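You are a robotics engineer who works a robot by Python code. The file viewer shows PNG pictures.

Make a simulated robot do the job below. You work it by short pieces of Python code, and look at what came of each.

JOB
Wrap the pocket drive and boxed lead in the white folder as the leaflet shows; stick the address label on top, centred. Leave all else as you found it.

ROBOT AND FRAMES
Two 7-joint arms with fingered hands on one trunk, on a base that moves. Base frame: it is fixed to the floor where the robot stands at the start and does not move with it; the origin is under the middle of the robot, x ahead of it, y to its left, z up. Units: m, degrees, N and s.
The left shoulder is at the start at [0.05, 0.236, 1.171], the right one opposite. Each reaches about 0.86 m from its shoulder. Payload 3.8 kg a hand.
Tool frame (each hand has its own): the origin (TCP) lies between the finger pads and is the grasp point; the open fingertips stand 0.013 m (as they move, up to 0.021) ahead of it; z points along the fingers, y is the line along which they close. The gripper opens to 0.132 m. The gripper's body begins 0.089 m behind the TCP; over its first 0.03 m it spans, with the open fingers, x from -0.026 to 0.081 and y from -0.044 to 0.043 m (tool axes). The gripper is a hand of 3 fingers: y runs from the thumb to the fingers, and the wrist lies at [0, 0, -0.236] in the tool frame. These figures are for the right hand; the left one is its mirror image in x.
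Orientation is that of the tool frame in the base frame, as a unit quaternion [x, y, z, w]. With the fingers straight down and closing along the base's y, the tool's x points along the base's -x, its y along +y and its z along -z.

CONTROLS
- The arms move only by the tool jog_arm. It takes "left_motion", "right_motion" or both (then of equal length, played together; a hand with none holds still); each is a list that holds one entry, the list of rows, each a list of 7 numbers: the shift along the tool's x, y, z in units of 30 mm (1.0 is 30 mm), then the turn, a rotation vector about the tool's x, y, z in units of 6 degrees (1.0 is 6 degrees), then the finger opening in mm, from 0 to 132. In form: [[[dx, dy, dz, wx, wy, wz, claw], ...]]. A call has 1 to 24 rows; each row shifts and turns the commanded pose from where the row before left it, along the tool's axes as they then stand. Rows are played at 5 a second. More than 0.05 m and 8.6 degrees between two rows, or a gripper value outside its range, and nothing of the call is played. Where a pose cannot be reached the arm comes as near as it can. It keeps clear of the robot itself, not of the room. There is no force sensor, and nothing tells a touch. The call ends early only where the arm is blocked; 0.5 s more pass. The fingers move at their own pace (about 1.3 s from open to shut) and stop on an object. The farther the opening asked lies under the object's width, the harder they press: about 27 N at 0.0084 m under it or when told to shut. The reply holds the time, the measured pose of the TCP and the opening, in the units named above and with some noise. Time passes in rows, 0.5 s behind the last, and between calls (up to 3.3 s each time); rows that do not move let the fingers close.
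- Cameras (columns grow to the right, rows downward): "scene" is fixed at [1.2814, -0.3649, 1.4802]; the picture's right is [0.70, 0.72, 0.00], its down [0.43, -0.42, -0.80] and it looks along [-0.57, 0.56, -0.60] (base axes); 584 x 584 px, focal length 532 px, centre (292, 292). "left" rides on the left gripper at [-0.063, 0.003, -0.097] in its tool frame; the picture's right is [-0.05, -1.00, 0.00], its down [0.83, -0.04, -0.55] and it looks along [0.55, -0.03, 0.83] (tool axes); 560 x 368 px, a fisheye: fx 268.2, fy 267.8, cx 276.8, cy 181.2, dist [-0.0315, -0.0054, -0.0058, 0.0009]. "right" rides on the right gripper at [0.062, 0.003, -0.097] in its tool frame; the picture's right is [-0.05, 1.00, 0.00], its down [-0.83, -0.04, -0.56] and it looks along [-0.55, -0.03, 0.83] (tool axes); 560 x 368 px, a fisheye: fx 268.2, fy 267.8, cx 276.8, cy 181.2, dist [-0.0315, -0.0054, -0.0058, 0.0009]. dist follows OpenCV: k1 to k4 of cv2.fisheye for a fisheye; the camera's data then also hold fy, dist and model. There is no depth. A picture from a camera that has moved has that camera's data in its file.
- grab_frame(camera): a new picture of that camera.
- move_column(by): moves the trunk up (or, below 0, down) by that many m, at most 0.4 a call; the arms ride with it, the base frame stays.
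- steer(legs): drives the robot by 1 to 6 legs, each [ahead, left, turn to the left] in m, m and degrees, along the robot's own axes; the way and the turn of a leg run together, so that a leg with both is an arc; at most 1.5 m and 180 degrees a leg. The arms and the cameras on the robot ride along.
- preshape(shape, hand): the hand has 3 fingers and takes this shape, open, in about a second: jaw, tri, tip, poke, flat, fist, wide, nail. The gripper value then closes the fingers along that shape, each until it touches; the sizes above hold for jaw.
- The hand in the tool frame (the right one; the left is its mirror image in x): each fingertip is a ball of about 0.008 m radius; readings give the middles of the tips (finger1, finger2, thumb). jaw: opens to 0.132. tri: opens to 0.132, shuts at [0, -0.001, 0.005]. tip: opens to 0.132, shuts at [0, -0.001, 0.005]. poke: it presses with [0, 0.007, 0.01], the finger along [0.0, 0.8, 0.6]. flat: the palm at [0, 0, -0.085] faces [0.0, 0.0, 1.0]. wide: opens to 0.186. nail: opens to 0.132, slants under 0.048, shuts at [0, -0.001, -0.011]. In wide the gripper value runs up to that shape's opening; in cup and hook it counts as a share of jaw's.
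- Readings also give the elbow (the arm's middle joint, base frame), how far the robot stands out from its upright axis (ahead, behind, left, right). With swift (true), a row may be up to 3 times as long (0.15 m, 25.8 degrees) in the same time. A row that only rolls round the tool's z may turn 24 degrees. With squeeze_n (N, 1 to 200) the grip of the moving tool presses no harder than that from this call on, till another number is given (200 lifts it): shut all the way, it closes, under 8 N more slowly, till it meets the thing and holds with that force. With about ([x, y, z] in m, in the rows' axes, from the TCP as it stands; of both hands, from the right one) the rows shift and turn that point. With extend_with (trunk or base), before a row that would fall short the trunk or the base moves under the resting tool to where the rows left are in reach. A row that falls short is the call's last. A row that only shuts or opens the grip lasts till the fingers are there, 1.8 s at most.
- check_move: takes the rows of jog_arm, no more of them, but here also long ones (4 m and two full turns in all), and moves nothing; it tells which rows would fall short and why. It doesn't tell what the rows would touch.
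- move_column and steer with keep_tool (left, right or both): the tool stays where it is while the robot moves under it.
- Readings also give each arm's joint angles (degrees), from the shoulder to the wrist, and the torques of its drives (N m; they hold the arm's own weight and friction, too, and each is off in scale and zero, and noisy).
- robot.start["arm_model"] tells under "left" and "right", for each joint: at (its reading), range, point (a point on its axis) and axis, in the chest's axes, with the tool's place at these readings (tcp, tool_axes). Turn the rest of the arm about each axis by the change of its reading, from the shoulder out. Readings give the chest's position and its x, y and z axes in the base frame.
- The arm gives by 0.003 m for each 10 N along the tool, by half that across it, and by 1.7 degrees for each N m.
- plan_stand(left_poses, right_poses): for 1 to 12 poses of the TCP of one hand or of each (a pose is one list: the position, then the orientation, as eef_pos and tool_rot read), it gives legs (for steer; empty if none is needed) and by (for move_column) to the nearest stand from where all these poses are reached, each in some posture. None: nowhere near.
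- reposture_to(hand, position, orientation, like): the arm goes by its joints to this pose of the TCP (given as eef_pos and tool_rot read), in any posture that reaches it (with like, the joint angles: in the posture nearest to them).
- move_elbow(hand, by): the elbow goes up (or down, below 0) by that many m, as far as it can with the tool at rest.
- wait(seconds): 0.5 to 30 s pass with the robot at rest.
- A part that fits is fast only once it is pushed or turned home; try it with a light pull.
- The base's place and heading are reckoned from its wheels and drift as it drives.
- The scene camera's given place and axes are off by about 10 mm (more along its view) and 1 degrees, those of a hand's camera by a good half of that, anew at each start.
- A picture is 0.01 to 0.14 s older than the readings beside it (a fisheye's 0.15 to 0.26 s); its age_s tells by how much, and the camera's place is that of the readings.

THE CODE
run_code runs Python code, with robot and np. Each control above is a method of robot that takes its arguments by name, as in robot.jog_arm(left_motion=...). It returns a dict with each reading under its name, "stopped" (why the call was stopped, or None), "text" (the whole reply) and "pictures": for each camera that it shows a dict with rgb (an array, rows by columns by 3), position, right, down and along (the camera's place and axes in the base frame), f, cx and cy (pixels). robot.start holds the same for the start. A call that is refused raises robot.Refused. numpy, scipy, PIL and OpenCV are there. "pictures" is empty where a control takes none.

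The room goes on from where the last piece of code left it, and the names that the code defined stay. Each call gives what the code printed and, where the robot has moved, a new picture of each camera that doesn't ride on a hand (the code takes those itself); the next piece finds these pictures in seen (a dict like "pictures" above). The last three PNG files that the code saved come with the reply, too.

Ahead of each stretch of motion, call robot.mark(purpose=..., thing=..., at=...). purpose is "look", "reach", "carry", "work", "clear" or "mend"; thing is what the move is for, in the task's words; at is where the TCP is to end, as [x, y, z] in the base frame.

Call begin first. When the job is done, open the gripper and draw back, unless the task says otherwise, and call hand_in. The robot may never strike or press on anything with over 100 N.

Request:
begin()

```text
The code runs in /workdir/runs/start0.
time_s: 0.0
left_eef_pos: [0.4414, 0.3249, 0.9943]
left_tool_rot: [0.0, 1.0, 0.0, -0.001]
left_finger_gap: 0.1321
left_shape: jaw
left_fingertips: [[-0.0123, 0.0742, 0.0057], [0.0114, 0.0735, 0.0047], [0.0002, -0.0751, 0.0043]]
left_joint angles: [99.5, -15.2, 79.2, 109.8, -84.3, -115.2, 18.7]
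left_joint torques: [10.8, 6.54, -7.11, 0.23, -0.02, 0.06, -0.09]
left_elbow: [0.3273, 0.0786, 1.1083]
right_eef_pos: [0.3689, -0.0541, 1.0796]
right_tool_rot: [0.001, 1.0, 0.001, 0.001]
right_finger_gap: 0.132
right_shape: jaw
right_fingertips: [[0.0125, 0.0742, 0.005], [-0.0118, 0.0754, 0.0047], [0.0002, -0.0745, 0.0041]]
right_joint angles: [111.8, 50.5, -63.7, 113.1, 109.8, -98.1, 0.1]
right_joint torques: [10.3, 3.95, 4.21, -2.04, 0.1, 0.07, -0.11]
right_elbow: [0.3405, -0.3454, 1.2628]
trunk travel left (down, up): [-0.454, 0.028]
robot x, y, heading: [0.0003, 0.0016, 0.0]
stands out: [0.528, 0.28, 0.409, 0.409]
chest position: [0.0053, -0.0003, 1.1588]
chest axes: [[0.9689, 0.0, -0.2473], [0.0, 1.0, 0.0], [0.2473, 0.0, 0.9689]]
at 0 s; pictures: scene
```

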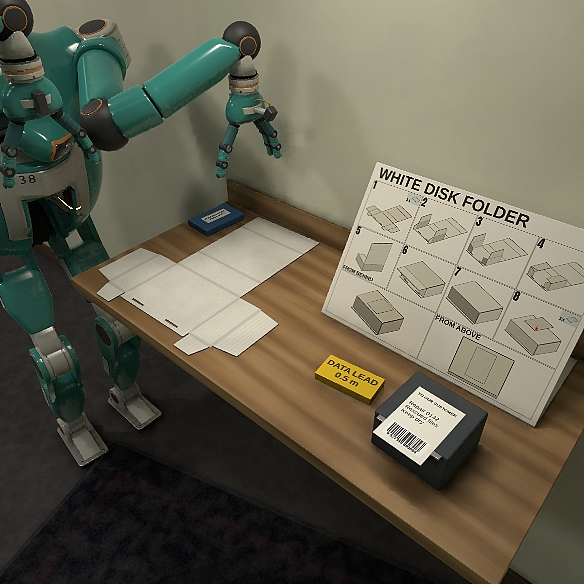

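```python
import numpy as np, cv2
from PIL import Image
print(robot.start.keys())
print({k:v for k,v in robot.start.items() if k not in ('pictures','text')})
sc=robot.start['pictures']['scene']
print({k:v for k,v in sc.items() if k!='rgb'})
im=Image.fromarray(sc['rgb'])
im.crop((310,150,584,440)).resize((1370,1450),Image.LANCZOS).save('leaf.png')
for c in ('left','right'):
    r=robot.grab_frame(camera=c)
    p=r['pictures'][c]
    print({k:v for k,v in p.items() if k!='rgb'})
    Image.fromarray(p['rgb']).resize((1120,736),Image.LANCZOS).save(c+'.png')
```

```text
dict_keys(['stopped', 'text', 'time_s', 'left_eef_pos', 'left_tool_rot', 'left_finger_gap', 'left_shape', 'left_fingertips', 'left_joint angles', 'left_joint torques', 'left_elbow', 'right_eef_pos', 'right_tool_rot', 'right_finger_gap', 'right_shape', 'right_fingertips', 'right_joint angles', 'right_joint torques', 'right_elbow', 'trunk travel left (down, up)', 'robot x, y, heading', 'stands out', 'chest position', 'chest axes', 'pictures', 'arm_model'])
{'stopped': None, 'time_s': 0.0, 'left_eef_pos': [0.4414, 0.3249, 0.9943], 'left_tool_rot': [0.0, 1.0, 0.0, -0.001], 'left_finger_gap': 0.1321, 'left_shape': 'jaw', 'left_fingertips': [[-0.0123, 0.0742, 0.0057], [0.0114, 0.0735, 0.0047], [0.0002, -0.0751, 0.0043]], 'left_joint angles': [99.5, -15.2, 79.2, 109.8, -84.3, -115.2, 18.7], 'left_joint torques': [10.8, 6.54, -7.11, 0.23, -0.02, 0.06, -0.09], 'left_elbow': [0.3273, 0.0786, 1.1083], 'right_eef_pos': [0.3689, -0.0541, 1.0796], 'right_tool_rot': [0.001, 1.0, 0.001, 0.001], 'right_finger_gap': 0.132, 'right_shape': 'jaw', 'right_fingertips': [[0.0125, 0.0742, 0.005], [-0.0118, 0.0754, 0.0047], [0.0002, -0.0745, 0.0041]], 'right_joint angles': [111.8, 50.5, -63.7, 113.1, 109.8, -98.1, 0.1], 'right_joint torques':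 [10.3, 3.95, 4.21, -2.04, 0.1, 0.07, -0.11], 'right_elbow': [0.3405, -0.3454, 1.2628], 'trunk travel left (down, up)': [-0.454, 0.028], 'robot x, y, heading': [0.0003, 0.0016, 0.0], 'stands out': [0.528, 0.28, 0.409, 0.409], 'chest position': [0.0053, -0.0003, 1.1588], 'chest axes': [[0.9689, 0.0, -0.2473], [0.0, 1.0, 0.0], [0.2473, 0.0, 0.9689]], 'arm_model': {'left': {'at': [99.51, -15.23, 79.16, 109.84, -84.26, -115.17, 18.72], 'range': [[-66.0, 170.0], [-23.0, 147.0], [-147.0, 147.0], [2.0, 144.0], [-164.0, 164.0], [-115.0, 115.0], [-172.0, 172.0]], 'point': [[0.02, 0.1739, 0.0], [0.0401, 0.2359, 0.0227], [0.1206, 0.1824, 0.0203], [0.323, 0.0785, 0.0295], [0.3679, 0.1519, 0.08], [0.4036, 0.3253, 0.1779], [0.4172, 0.3253, 0.1246]], 'axis': [[0.0, -0.9553, -0.2955], [-0.1652, -0.2915, 0.9422], [-0.8325, 0.5534, 0.0252], [-0.2618, -0.4331, 0.8625], [-0.1767, -0.8571, -0.484], [0.9179, -0.321, 0.2333], [-0.2464, -0.0003, 0.9692]], 'slides': [False, False, False, False, False, False, False], 'tcp': [0.4619, 0.3254, -0.0511], 'tool_axes': [[-0.9692, 0.0001, -0.2464], [0.0, 1.0, 0.0003], [0.2464, 0.0003, -0.9692]]}, 'right': {'at': [111.84, 50.47, -63.73, 113.08, 109.81, -98.14, 0.11], 'range': [[-66.0, 170.0], [-23.0, 147.0], [-147.0, 147.0], [2.0, 144.0], [-164.0, 164.0], [-115.0, 115.0], [-172.0, 172.0]], 'point': [[0.02, -0.1739, 0.0], [0.0389, -0.2346, 0.0267], [0.114, -0.2765, 0.0711], [0.2978, -0.3477, 0.185], [0.3189, -0.2548, 0.2147], [0.3117, -0.0545, 0.2426], [0.3253, -0.0545, 0.1893]], 'axis': [[0.0, -0.9553, 0.2955], [0.3719, -0.2743, -0.8868], [0.776, -0.4324, 0.4592], [-0.559, -0.1342, 0.8183], [-0.0354, 0.9898, 0.1381], [0.9688, 0.0001, 0.2477], [0.2477, 0.001, -0.9688]], 'slides': [False, False, False, False, False, False, False], 'tcp': [0.3703, -0.0543,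 0.0136], 'tool_axes': [[-0.9688, 0.0018, -0.2477], [0.0015, 1.0, 0.0014], [0.2477, 0.001, -0.9688]]}}}
{'position': array([ 1.2814, -0.3649,  1.4802]), 'right': array([0.6971, 0.7169, 0.    ]), 'down': array([ 0.4332, -0.4213, -0.7968]), 'along': array([-0.5712,  0.5555, -0.6043]), 'f': 532.2, 'cx': 292.0, 'cy': 292.0, 'age_s': 0.071}
{'position': array([0.5054, 0.3274, 1.0918]), 'right': array([ 0.0546, -0.9986,  0.001 ]), 'down': array([-0.8298, -0.0448,  0.5563]), 'along': array([-0.5554, -0.0312, -0.831 ]), 'f': 268.2, 'cx': 276.8, 'cy': 181.2, 'fy': 267.8, 'dist': array([-0.0315, -0.0054, -0.0058,  0.0009]), 'model': 'fisheye', 'age_s': 0.218}
{'position': array([ 0.3047, -0.0507,  1.1771]), 'right': array([0.0541, 0.9986, 0.002 ]), 'down': array([ 0.8292, -0.046 ,  0.557 ]), 'along': array([ 0.5564, -0.0285, -0.8305]), 'f': 268.2, 'cx': 276.8, 'cy': 181.2, 'fy': 267.8, 'dist': array([-0.0315, -0.0054, -0.0058,  0.0009]), 'model': 'fisheye', 'age_s': 0.17}
at 0 s; pictures: leaf.png, left.png, right.png
```

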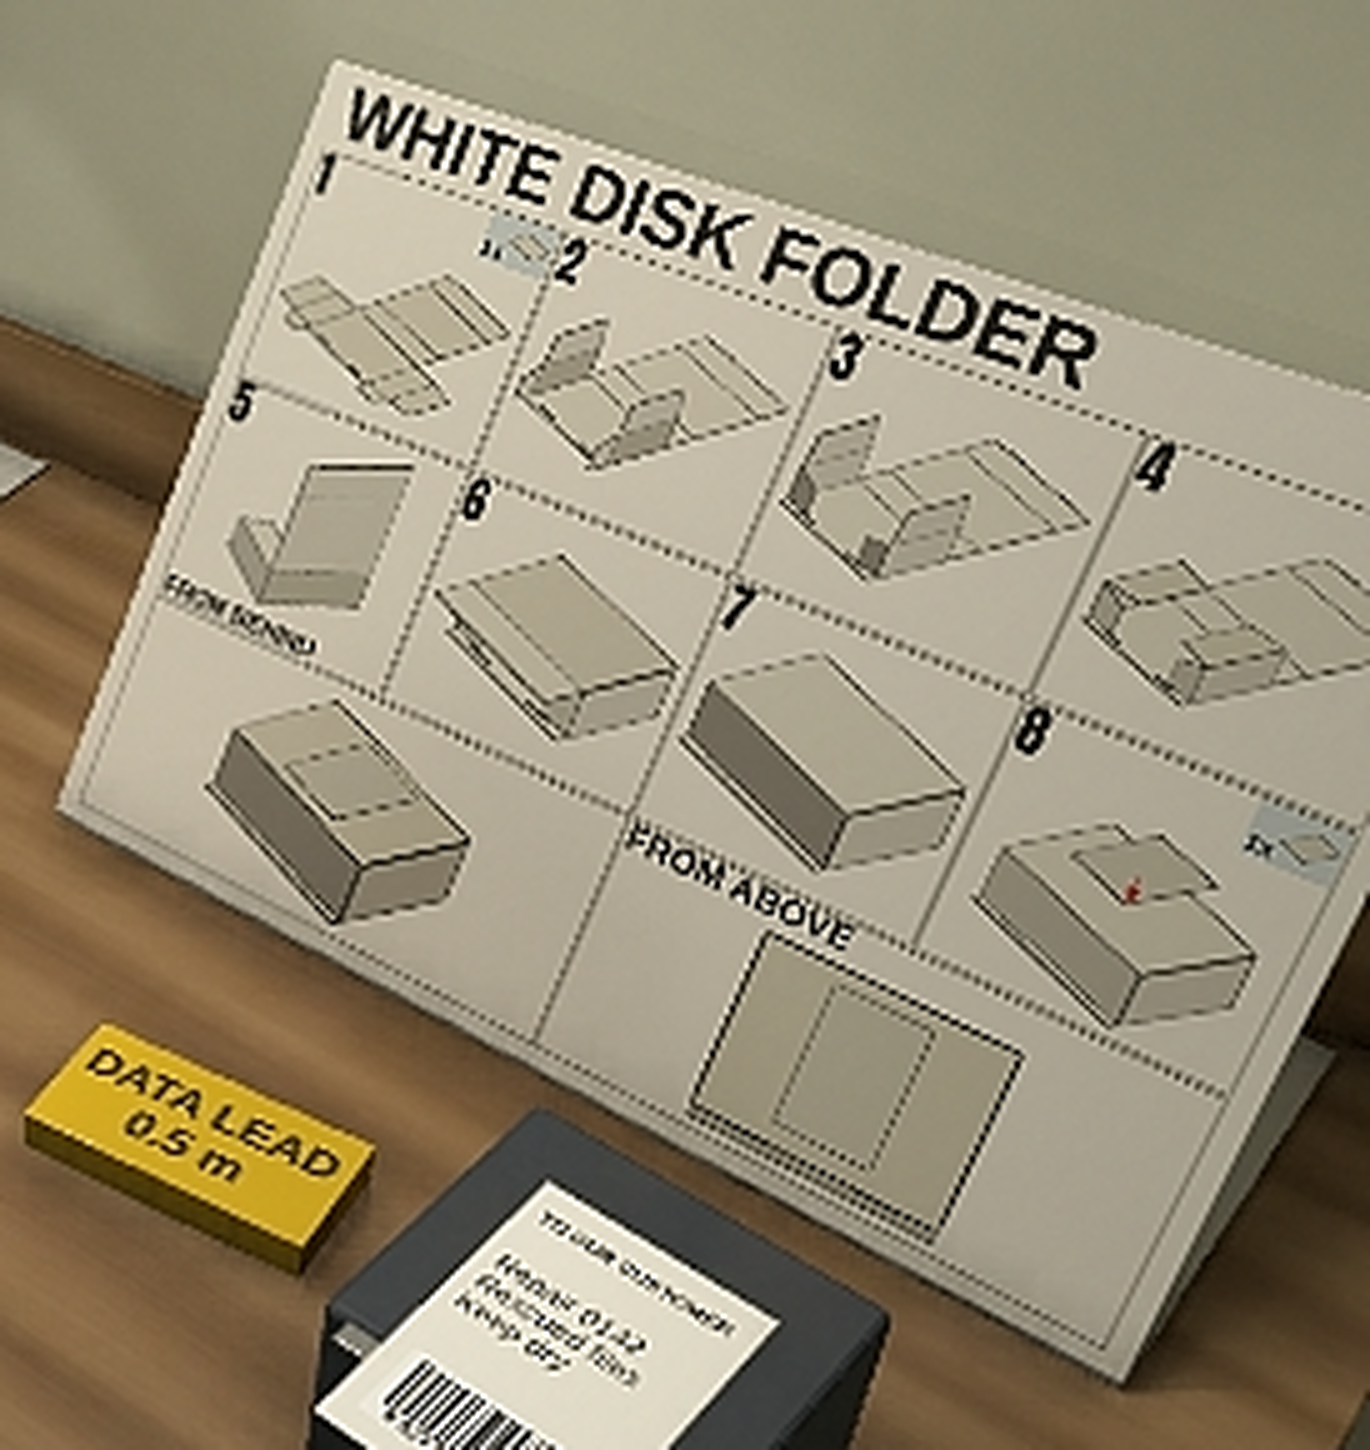

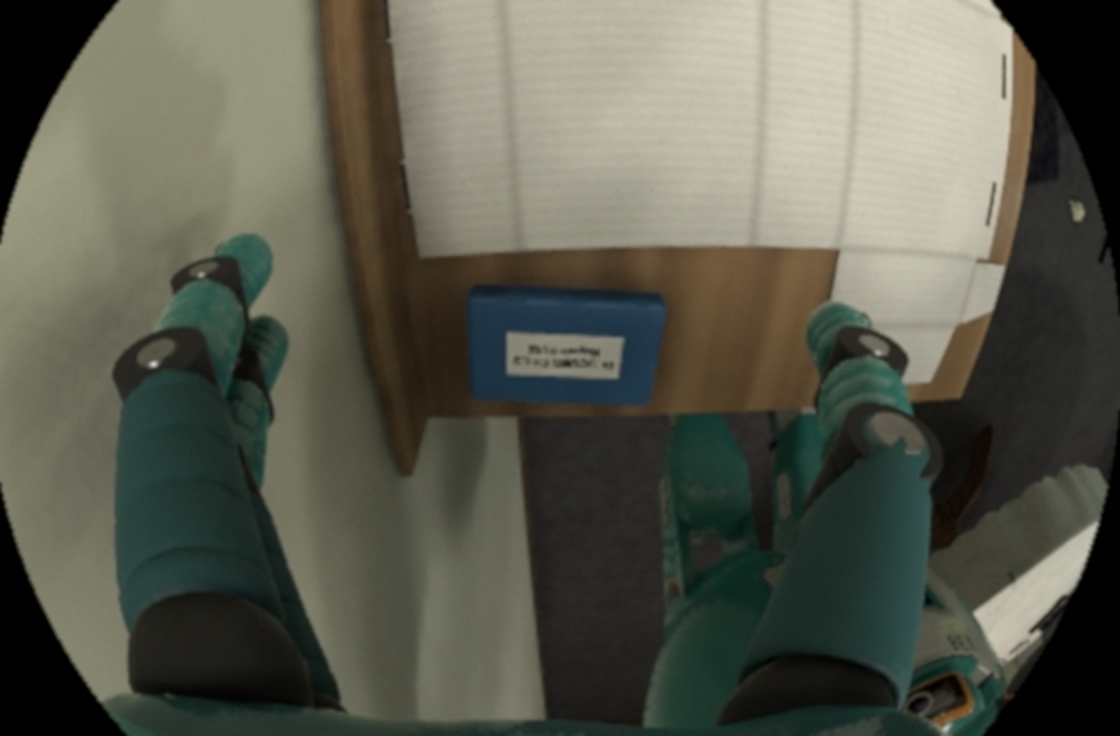

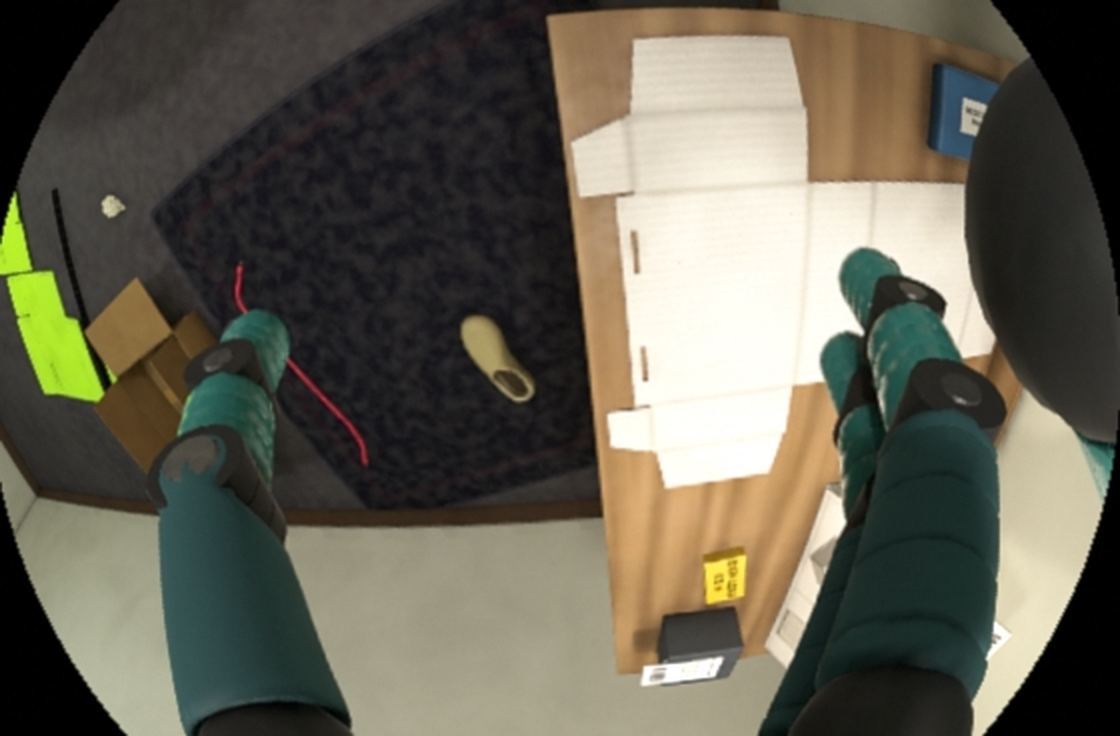

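```python
def multi(c,n=6):
    L=[robot.grab_frame(camera=c)['pictures'][c] for i in range(n)]
    p=dict(L[-1]); p['rgb']=np.clip(np.mean([l['rgb'].astype(float) for l in L],0),0,255).astype(np.uint8)
    for k in ('position','right','down','along'): p[k]=np.mean([l[k] for l in L],0)
    return p
S0=multi('scene',8); L0=multi('left'); R0=multi('right')
def crop(p,box,s,name):
    im=Image.fromarray(p['rgb'] if isinstance(p,dict) else p).crop(box)
    im.resize((int(im.width*s),int(im.height*s)),Image.BICUBIC).save(name)
crop(S0,(60,180,340,380),5,'a.png')
# rectify leaflet
src=np.float32([[377,162],[600,224],[535,427],[321,311]])
M=cv2.getPerspectiveTransform(src,np.float32([[0,0],[1500,0],[1500,1100],[0,1100]]))
Image.fromarray(cv2.warpPerspective(S0['rgb'],M,(1500,1100),flags=cv2.INTER_CUBIC)).save('b.png')
crop(S0,(300,340,510,510),6,'c.png')
print(robot.grab_frame(camera='scene')['text'])
```

```text
taken
at 0 s; pictures: a.png, b.png, c.png
```

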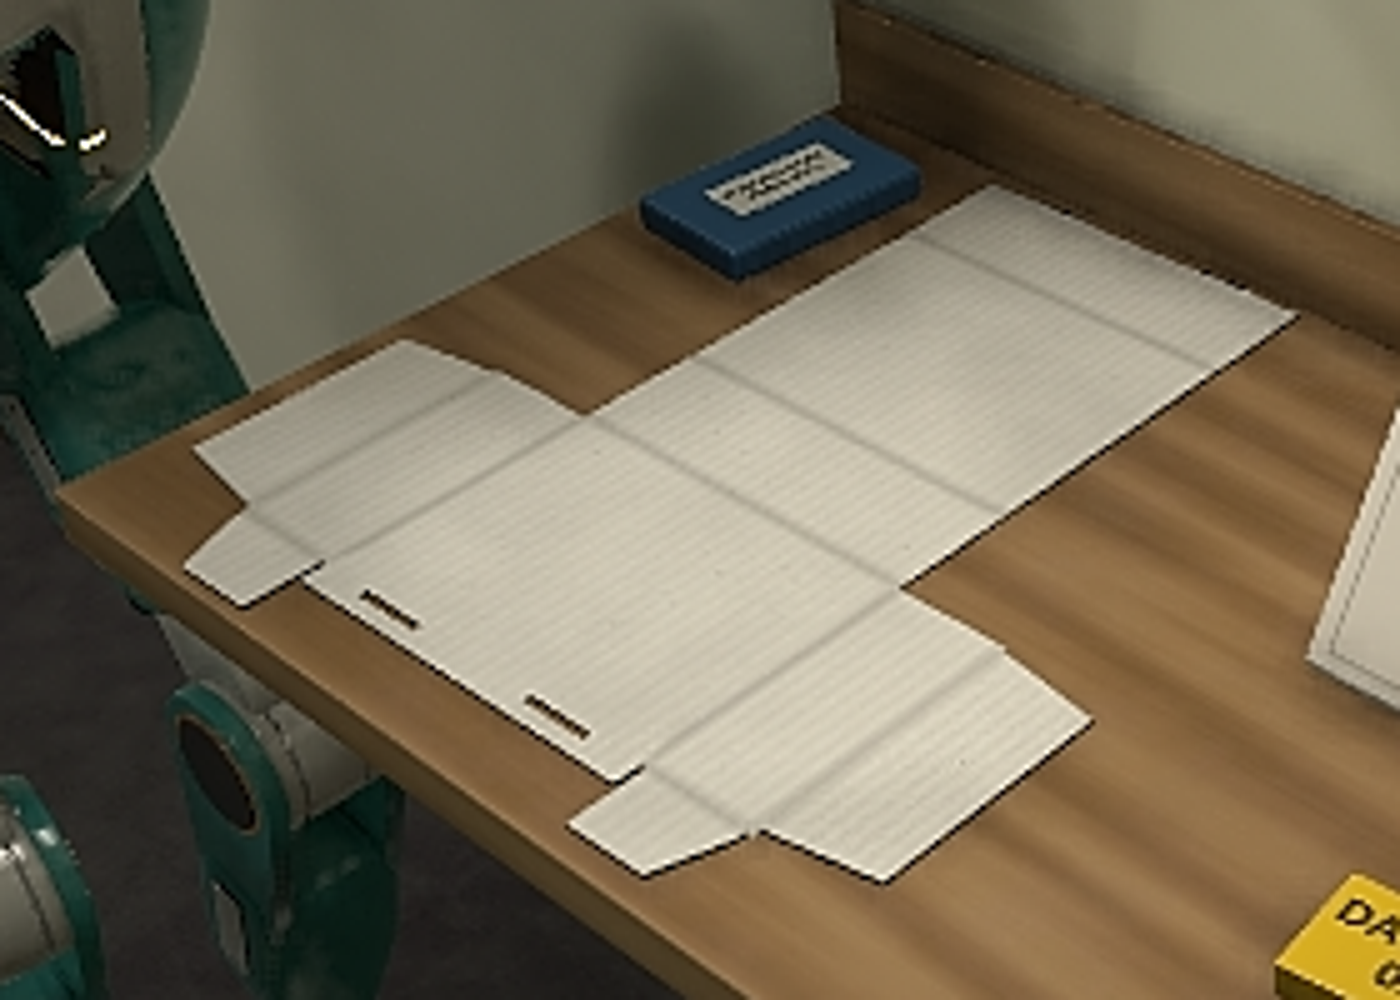

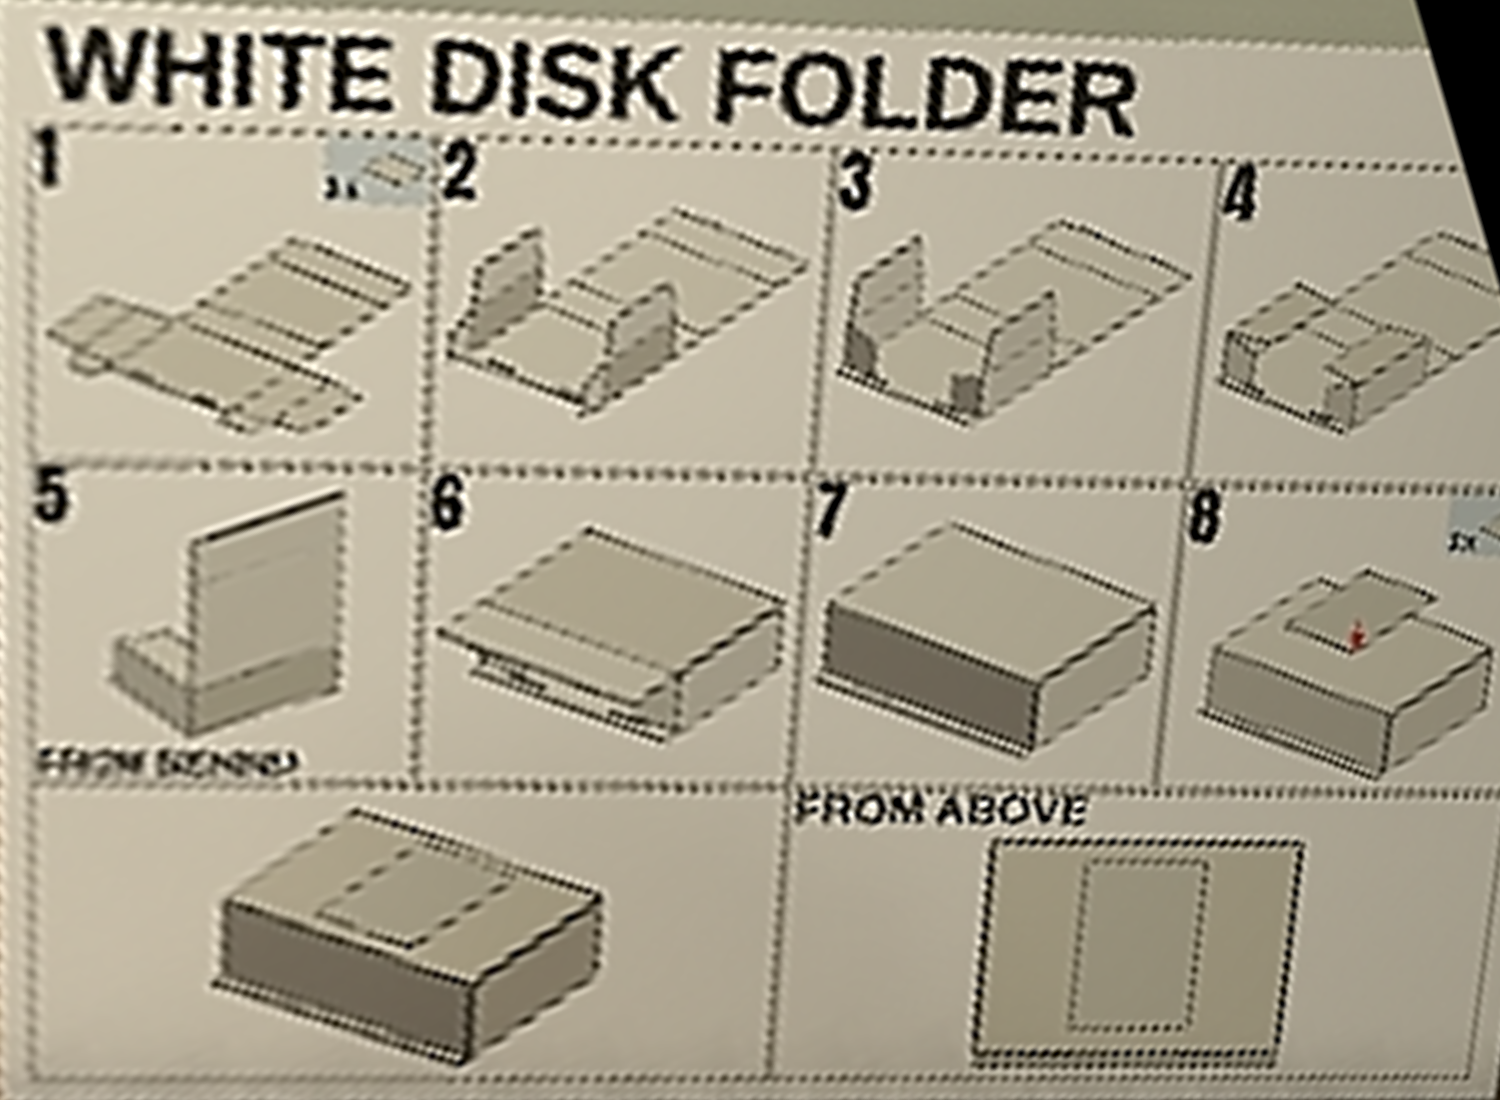

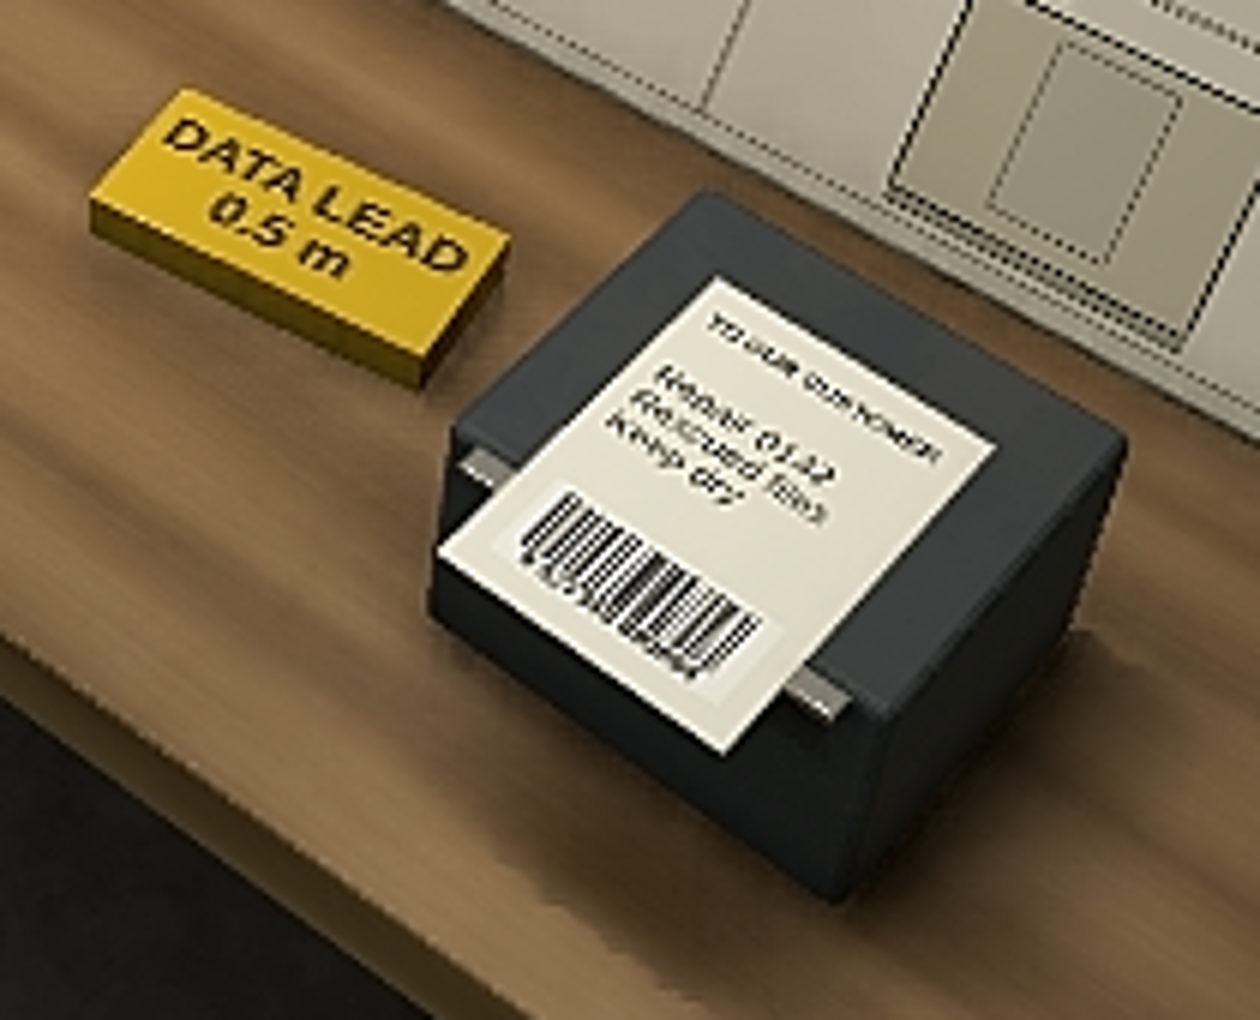

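```python
crop(R0,(260,0,560,368),4,'a.png')
crop(L0,(150,0,560,260),3.6,'b.png')
def ray(p,uv):
    u,v=uv
    if p.get('model')=='fisheye':
        x=(u-p['cx'])/p['f']; y=(v-p['cy'])/p['fy']
        td=np.hypot(x,y); k=p['dist']; t=td
        for i in range(20):
            fn=t*(1+k[0]*t**2+k[1]*t**4+k[2]*t**6+k[3]*t**8)-td
            d=1+3*k[0]*t**2+5*k[1]*t**4+7*k[2]*t**6+9*k[3]*t**8
            t-=fn/d
        s=np.sin(t)/max(td,1e-9)
        c=np.array([x*s,y*s,np.cos(t)])
    else:
        c=np.array([(u-p['cx'])/p['f'],(v-p['cy'])/p['f'],1.]); c/=np.linalg.norm(c)
    return c[0]*np.array(p['right'])+c[1]*np.array(p['down'])+c[2]*np.array(p['along'])
def proj(p,X):
    X=np.atleast_2d(X)-p['position']
    c=np.stack([X@p['right'],X@p['down'],X@p['along']],1)
    if p.get('model')=='fisheye':
        r=np.hypot(c[:,0],c[:,1]); t=np.arctan2(r,c[:,2]); k=p['dist']
        td=t*(1+k[0]*t**2+k[1]*t**4+k[2]*t**6+k[3]*t**8)
        return np.stack([p['cx']+p['f']*td*c[:,0]/np.maximum(r,1e-9),p['cy']+p['fy']*td*c[:,1]/np.maximum(r,1e-9)],1)
    return np.stack([p['cx']+p['f']*c[:,0]/c[:,2],p['cy']+p['f']*c[:,1]/c[:,2]],1)
def onz(p,uv,z):
    d=ray(p,uv); return p['position']+d*(z-p['position'][2])/d[2]
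def tri(obs):
    A=np.zeros((3,3)); b=np.zeros(3)
    for p,uv in obs:
        d=ray(p,uv); M=np.eye(3)-np.outer(d,d); A+=M; b+=M@p['position']
    X=np.linalg.solve(A,b)
    return X,[np.round(proj(p,X)[0]-uv,1) for p,uv in obs]
np.set_printoptions(precision=4,suppress=True,linewidth=160)
s=lambda x,y:(60+x/5-.5,180+y/5-.5)
print(tri([(S0,s(585,415)),(L0,(419,124.5)),(R0,(403,91))]))
print(tri([(S0,s(900,587)),(R0,(396,193))]))
print(tri([(S0,s(195,447)),(L0,(465,190)),(R0,(317,19))]))
```

```text
(array([0.4014, 0.1382, 0.8092]), [array([2.2, 3.3]), array([2. , 7.6]), array([1.5, 2.1])])
(array([0.5885, 0.1564, 0.8125]), [array([-0.9,  1.1]), array([1.4, 0.6])])
(array([0.3013, 0.0025, 0.808 ]), [array([2.6, 3.2]), array([0.2, 6.8]), array([-0.6,  2.7])])
at 0 s; pictures: a.png, b.png
```

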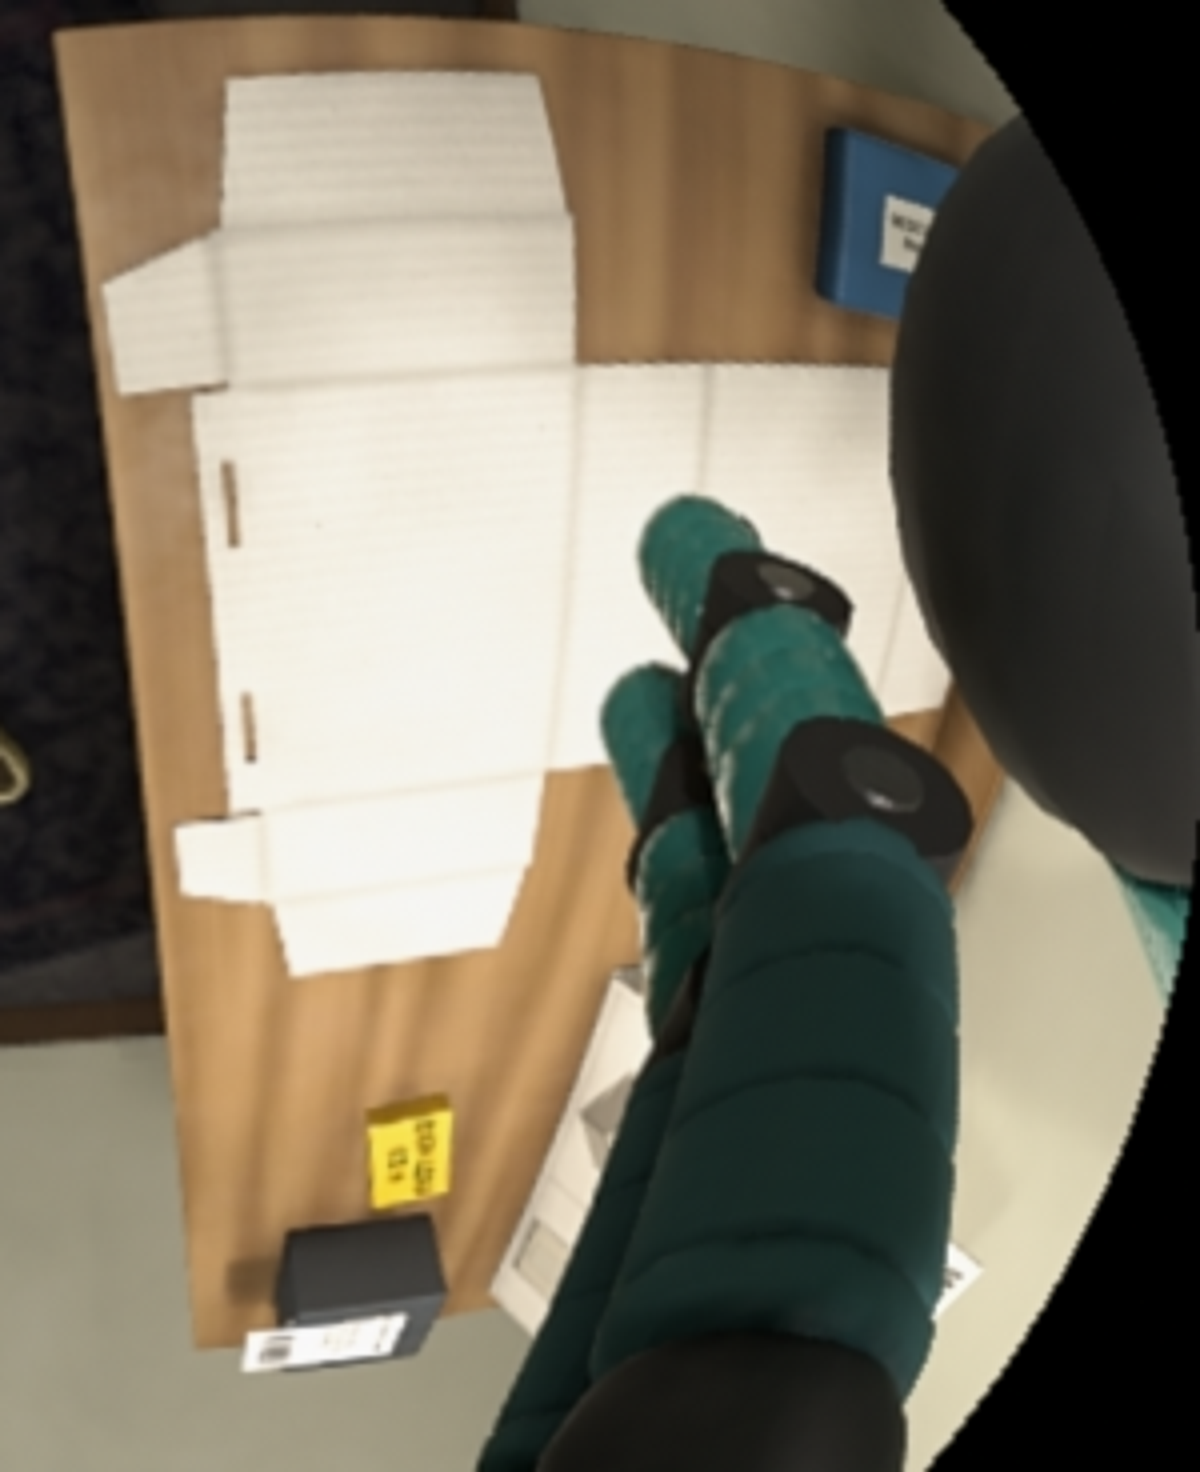

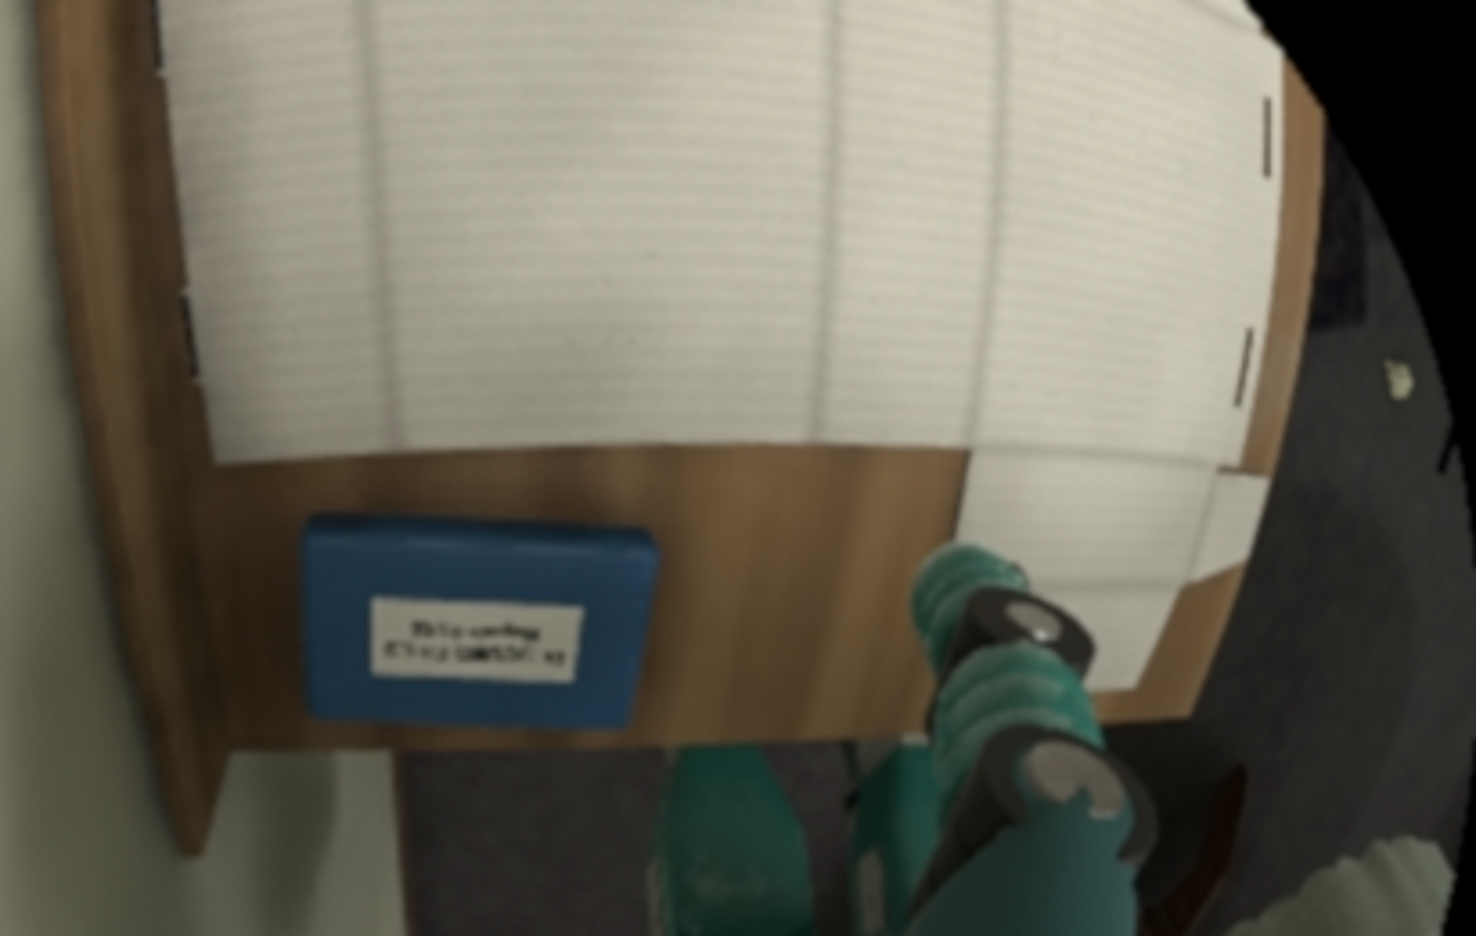

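```python
from scipy.spatial.transform import Rotation as Rot
from PIL import ImageDraw
st=robot.start
def tips(r,h):
    R=Rot.from_quat(r[h+'_tool_rot']); return np.array(r[h+'_eef_pos'])+R.apply(r[h+'_fingertips'])
def over(p,pts,box,s,name,rad=None,lines=None):
    im=Image.fromarray(p['rgb']).crop(box); im=im.resize((int(im.width*s),int(im.height*s)),Image.BICUBIC)
    d=ImageDraw.Draw(im)
    f=lambda X:(proj(p,X)+.5-np.array(box[:2]))*s
    if pts is not None and len(pts):
        for X,(u,v) in zip(pts,f(pts)):
            rr=3 if rad is None else rad*p['f']/np.linalg.norm(X-p['position'])*s
            d.ellipse((u-rr,v-rr,u+rr,v+rr),outline=(255,0,0))
    for ln in (lines or []):
        ln=np.array(ln); P=np.concatenate([np.linspace(a,b,10) for a,b in zip(ln[:-1],ln[1:])])
        d.line([tuple(q) for q in f(P)],fill=(255,0,0))
    if name: im.save(name)
    return im
over(S0,np.vstack([tips(st,'left'),tips(st,'right')]),(0,90,300,210),5,'a.png',.008)
over(L0,tips(st,'left'),(60,90,500,260),3.4,'b.png',.008)
over(R0,tips(st,'right'),(60,90,500,260),3.4,'c.png',.008)
```

```text
at 0 s; pictures: a.png, b.png, c.png
```

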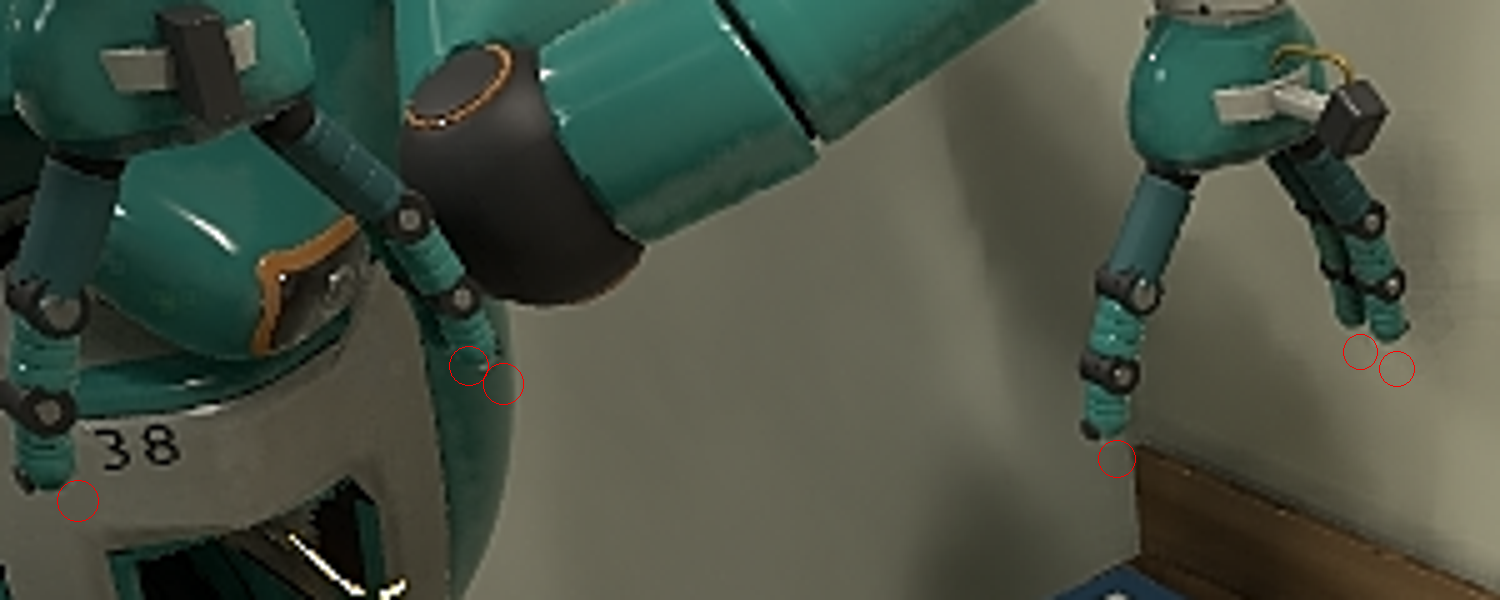

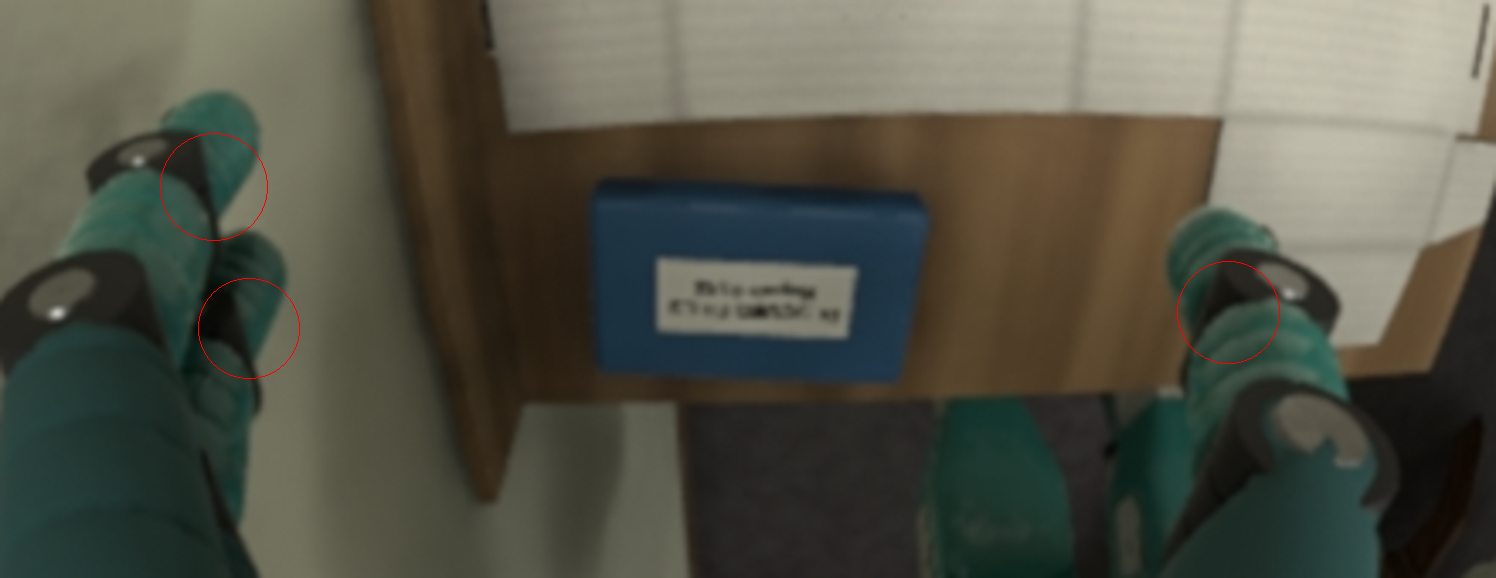

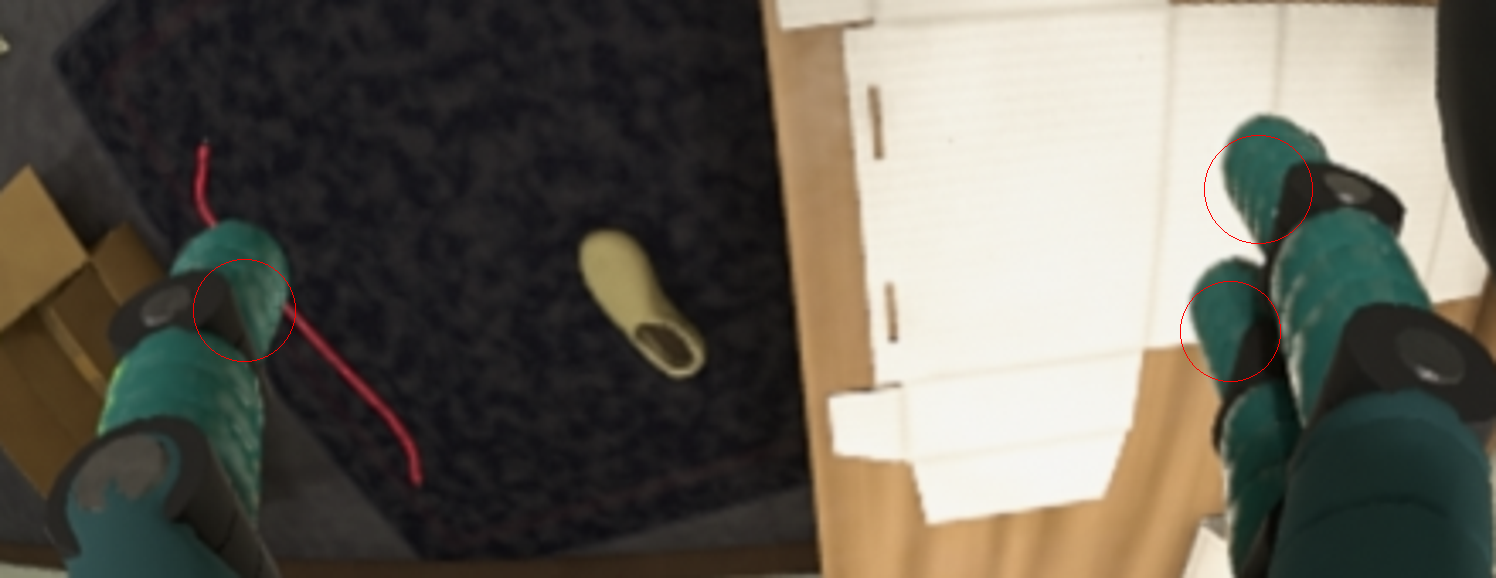

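```python
from scipy.optimize import least_squares
cv=lambda ox,oy,k:(lambda x,y:np.array([ox+x/k-.5,oy+y/k-.5]))
s=cv(60,180,5); r_=cv(260,0,4); l_=cv(150,0,3.6)
Sx=dict(P1=(195,447),P2=(403,340),P3=(497,372),P4=(585,415),P5=(993,184),P6=(1299,315),P7=(900,587),P8=(1005,650),P9=(1093,718),P10=(882,880),P11=(645,876),P12=(568,823),P13=(614,780),P14=(302,577),P15=(241,605),P16=(184,566),D=(55,492),s1=(363,594),s2=(418,627),s3=(528,699),s4=(588,736))
Rx=dict(P1=(228,78),P2=(538,74),P3=(573,215),P4=(578,364),P7=(546,772),P8=(531,862),P9=(497,945),P10=(292,976),P11=(182,895),P12=(175,827),P13=(231,813),P14=(192,396),P15=(122,394),P16=(104,286),D=(54,32),s1=(226,461),s2=(235,547),s3=(246,693),s4=(252,762))
Lx=dict(P1=(1136,688),P4=(971,450),P5=(216,464),P14=(1240,466),P15=(1268,478),P16=(1248,562),D=(1192,716),s1=(1238,406),s2=(1250,328),s3=(1267,177),s4=(1267,98))
def corr(p,d):
    q=dict(p); R=np.stack([p['right'],p['down'],p['along']],1)
    U,_,Vt=np.linalg.svd(R); R=U@Vt
    q['position']=p['position']+R@d[:3]
    R2=R@Rot.from_rotvec(d[3:6]).as_matrix()
    q['right'],q['down'],q['along']=R2.T
    return q
names=list(Sx)
tl,tr=tips(st,'left'),tips(st,'right')
a=cv(0,90,5); b=cv(60,90,3.4)
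known=[(0,tl[0],a(1388,322)),(0,tl[1],a(1351,308)),(0,tl[2],a(1106,418)),(0,tr[1],a(478,348)),(0,tr[2],a(47,468)),
(1,tl[0],b(214,135)),(1,tl[1],b(245,275)),(1,tl[2],b(1216,256)),(2,tr[0],b(1270,160)),(2,tr[1],b(1234,300)),(2,tr[2],b(238,270))]
def res(x):
    cs=[corr(S0,x[0:6]),corr(L0,x[6:12]),corr(R0,x[12:18])]
    z=x[18]; out=[]
    for i,n in enumerate(names):
        X=np.array([x[19+2*i],x[20+2*i],z-(0.002 if n=='D' else 0)])
        for c,D,f in ((cs[0],Sx,s),(cs[1],Lx,l_),(cs[2],Rx,r_)):
            if n in D: out+=list((proj(c,X)[0]-f(*D[n]))/.5)
    for i,X,uv in known: out+=list((proj(cs[i],X)[0]-uv)/(1. if i==0 else 2.5))
    out+=list(x[0:3]/.012)+list(x[3:6]/.017)+list(x[6:9]/.005)+list(x[9:12]/.01)+list(x[12:15]/.005)+list(x[15:18]/.01)
    return np.array(out)
x0=np.concatenate([np.zeros(18),[.81],np.concatenate([onz(S0,s(*Sx[n]),.81)[:2] for n in names])])
sol=least_squares(res,x0); x=sol.x
print(x[:18].reshape(3,6),x[18],np.sqrt(np.mean(sol.fun**2)))
print('sd z',np.sqrt(np.linalg.inv(sol.jac.T@sol.jac)[18,18]))
PT={n:x[19+2*i:21+2*i] for i,n in enumerate(names)}
for n in names: print(n,PT[n])
CAL=dict(scene=x[0:6],left=x[6:12],right=x[12:18])
print(np.round(sol.fun[-40:],1))
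def topview(p,z,xr,yr,ppm=2000):
    xs=np.arange(xr[0],xr[1],1/ppm); ys=np.arange(yr[1],yr[0],-1/ppm)
    X,Y=np.meshgrid(xs,ys); uv=proj(p,np.stack([X.ravel(),Y.ravel(),np.full(X.size,z)],1)).reshape(*X.shape,2).astype(np.float32)
    im=Image.fromarray(cv2.remap(p['rgb'],uv[...,0],uv[...,1],cv2.INTER_CUBIC)); d=ImageDraw.Draw(im)
    for gx in np.arange(np.ceil(xr[0]/.05)*.05,xr[1],.05):
        u=(gx-xr[0])*ppm; d.line((u,0,u,12),fill=(255,0,0)); d.text((u+2,12),'%.2f'%gx,fill=(255,0,0))
    for gy in np.arange(np.ceil(yr[0]/.05)*.05,yr[1],.05):
        v=(yr[1]-gy)*ppm; d.line((0,v,12,v),fill=(255,0,0)); d.text((14,v),'%.2f'%gy,fill=(255,0,0))
    return im
Sc,Lc,Rc=corr(S0,CAL['scene']),corr(L0,CAL['left']),corr(R0,CAL['right'])
ZB=x[18]
topview(Sc,ZB,(.25,1.35),(-.1,.5),1400).save('a.png')
topview(Lc,ZB,(.25,.75),(-.1,.5),2000).save('b.png')
topview(Rc,ZB,(.25,.75),(-.1,.5),2000).save('c.png')
```

```text
[[ 0.0027  0.006   0.0123 -0.0077 -0.0013  0.0095]
 [ 0.0015  0.0093 -0.0012  0.0107  0.      0.0016]
 [ 0.0009  0.0043  0.0034 -0.0034 -0.006  -0.0084]] 0.8041369857772138 0.48501953039775386
sd z 0.0014422885383775792
P1 [0.3039 0.0002]
P2 [0.2925 0.1123]
P3 [0.3454 0.1282]
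P4 [0.4037 0.1356]
P5 [0.378  0.3993]
P6 [0.5708 0.4174]
P7 [0.5967 0.1545]
P8 [0.6545 0.1593]
P9 [0.711  0.1539]
P10 [0.7217 0.0415]
P11 [ 0.6603 -0.0169]
P12 [ 0.618  -0.0207]
P13 [0.611  0.0045]
P14 [ 0.4203 -0.0145]
P15 [ 0.4186 -0.0399]
P16 [ 0.3776 -0.0445]
D [ 0.2864 -0.0567]
s1 [ 0.4462 -0.0019]
s2 [0.4811 0.0022]
s3 [0.548  0.0084]
s4 [0.5831 0.0125]
[-0.1  1.1 -0.2  0.6 -0.4  0.5  0.3 -0.2  0.1  0.1  0.1  0.   0.1  0.3 -0.1  0.4  0.1 -0.3  1.   0.6 -0.4  0.6  0.2  0.5  1.  -0.5 -0.1  0.6  0.3  1.9 -0.2
  1.1  0.   0.2  0.2  0.9  0.7 -0.3 -0.6 -0.8]
at 0 s; pictures: a.png, b.png, c.png
```

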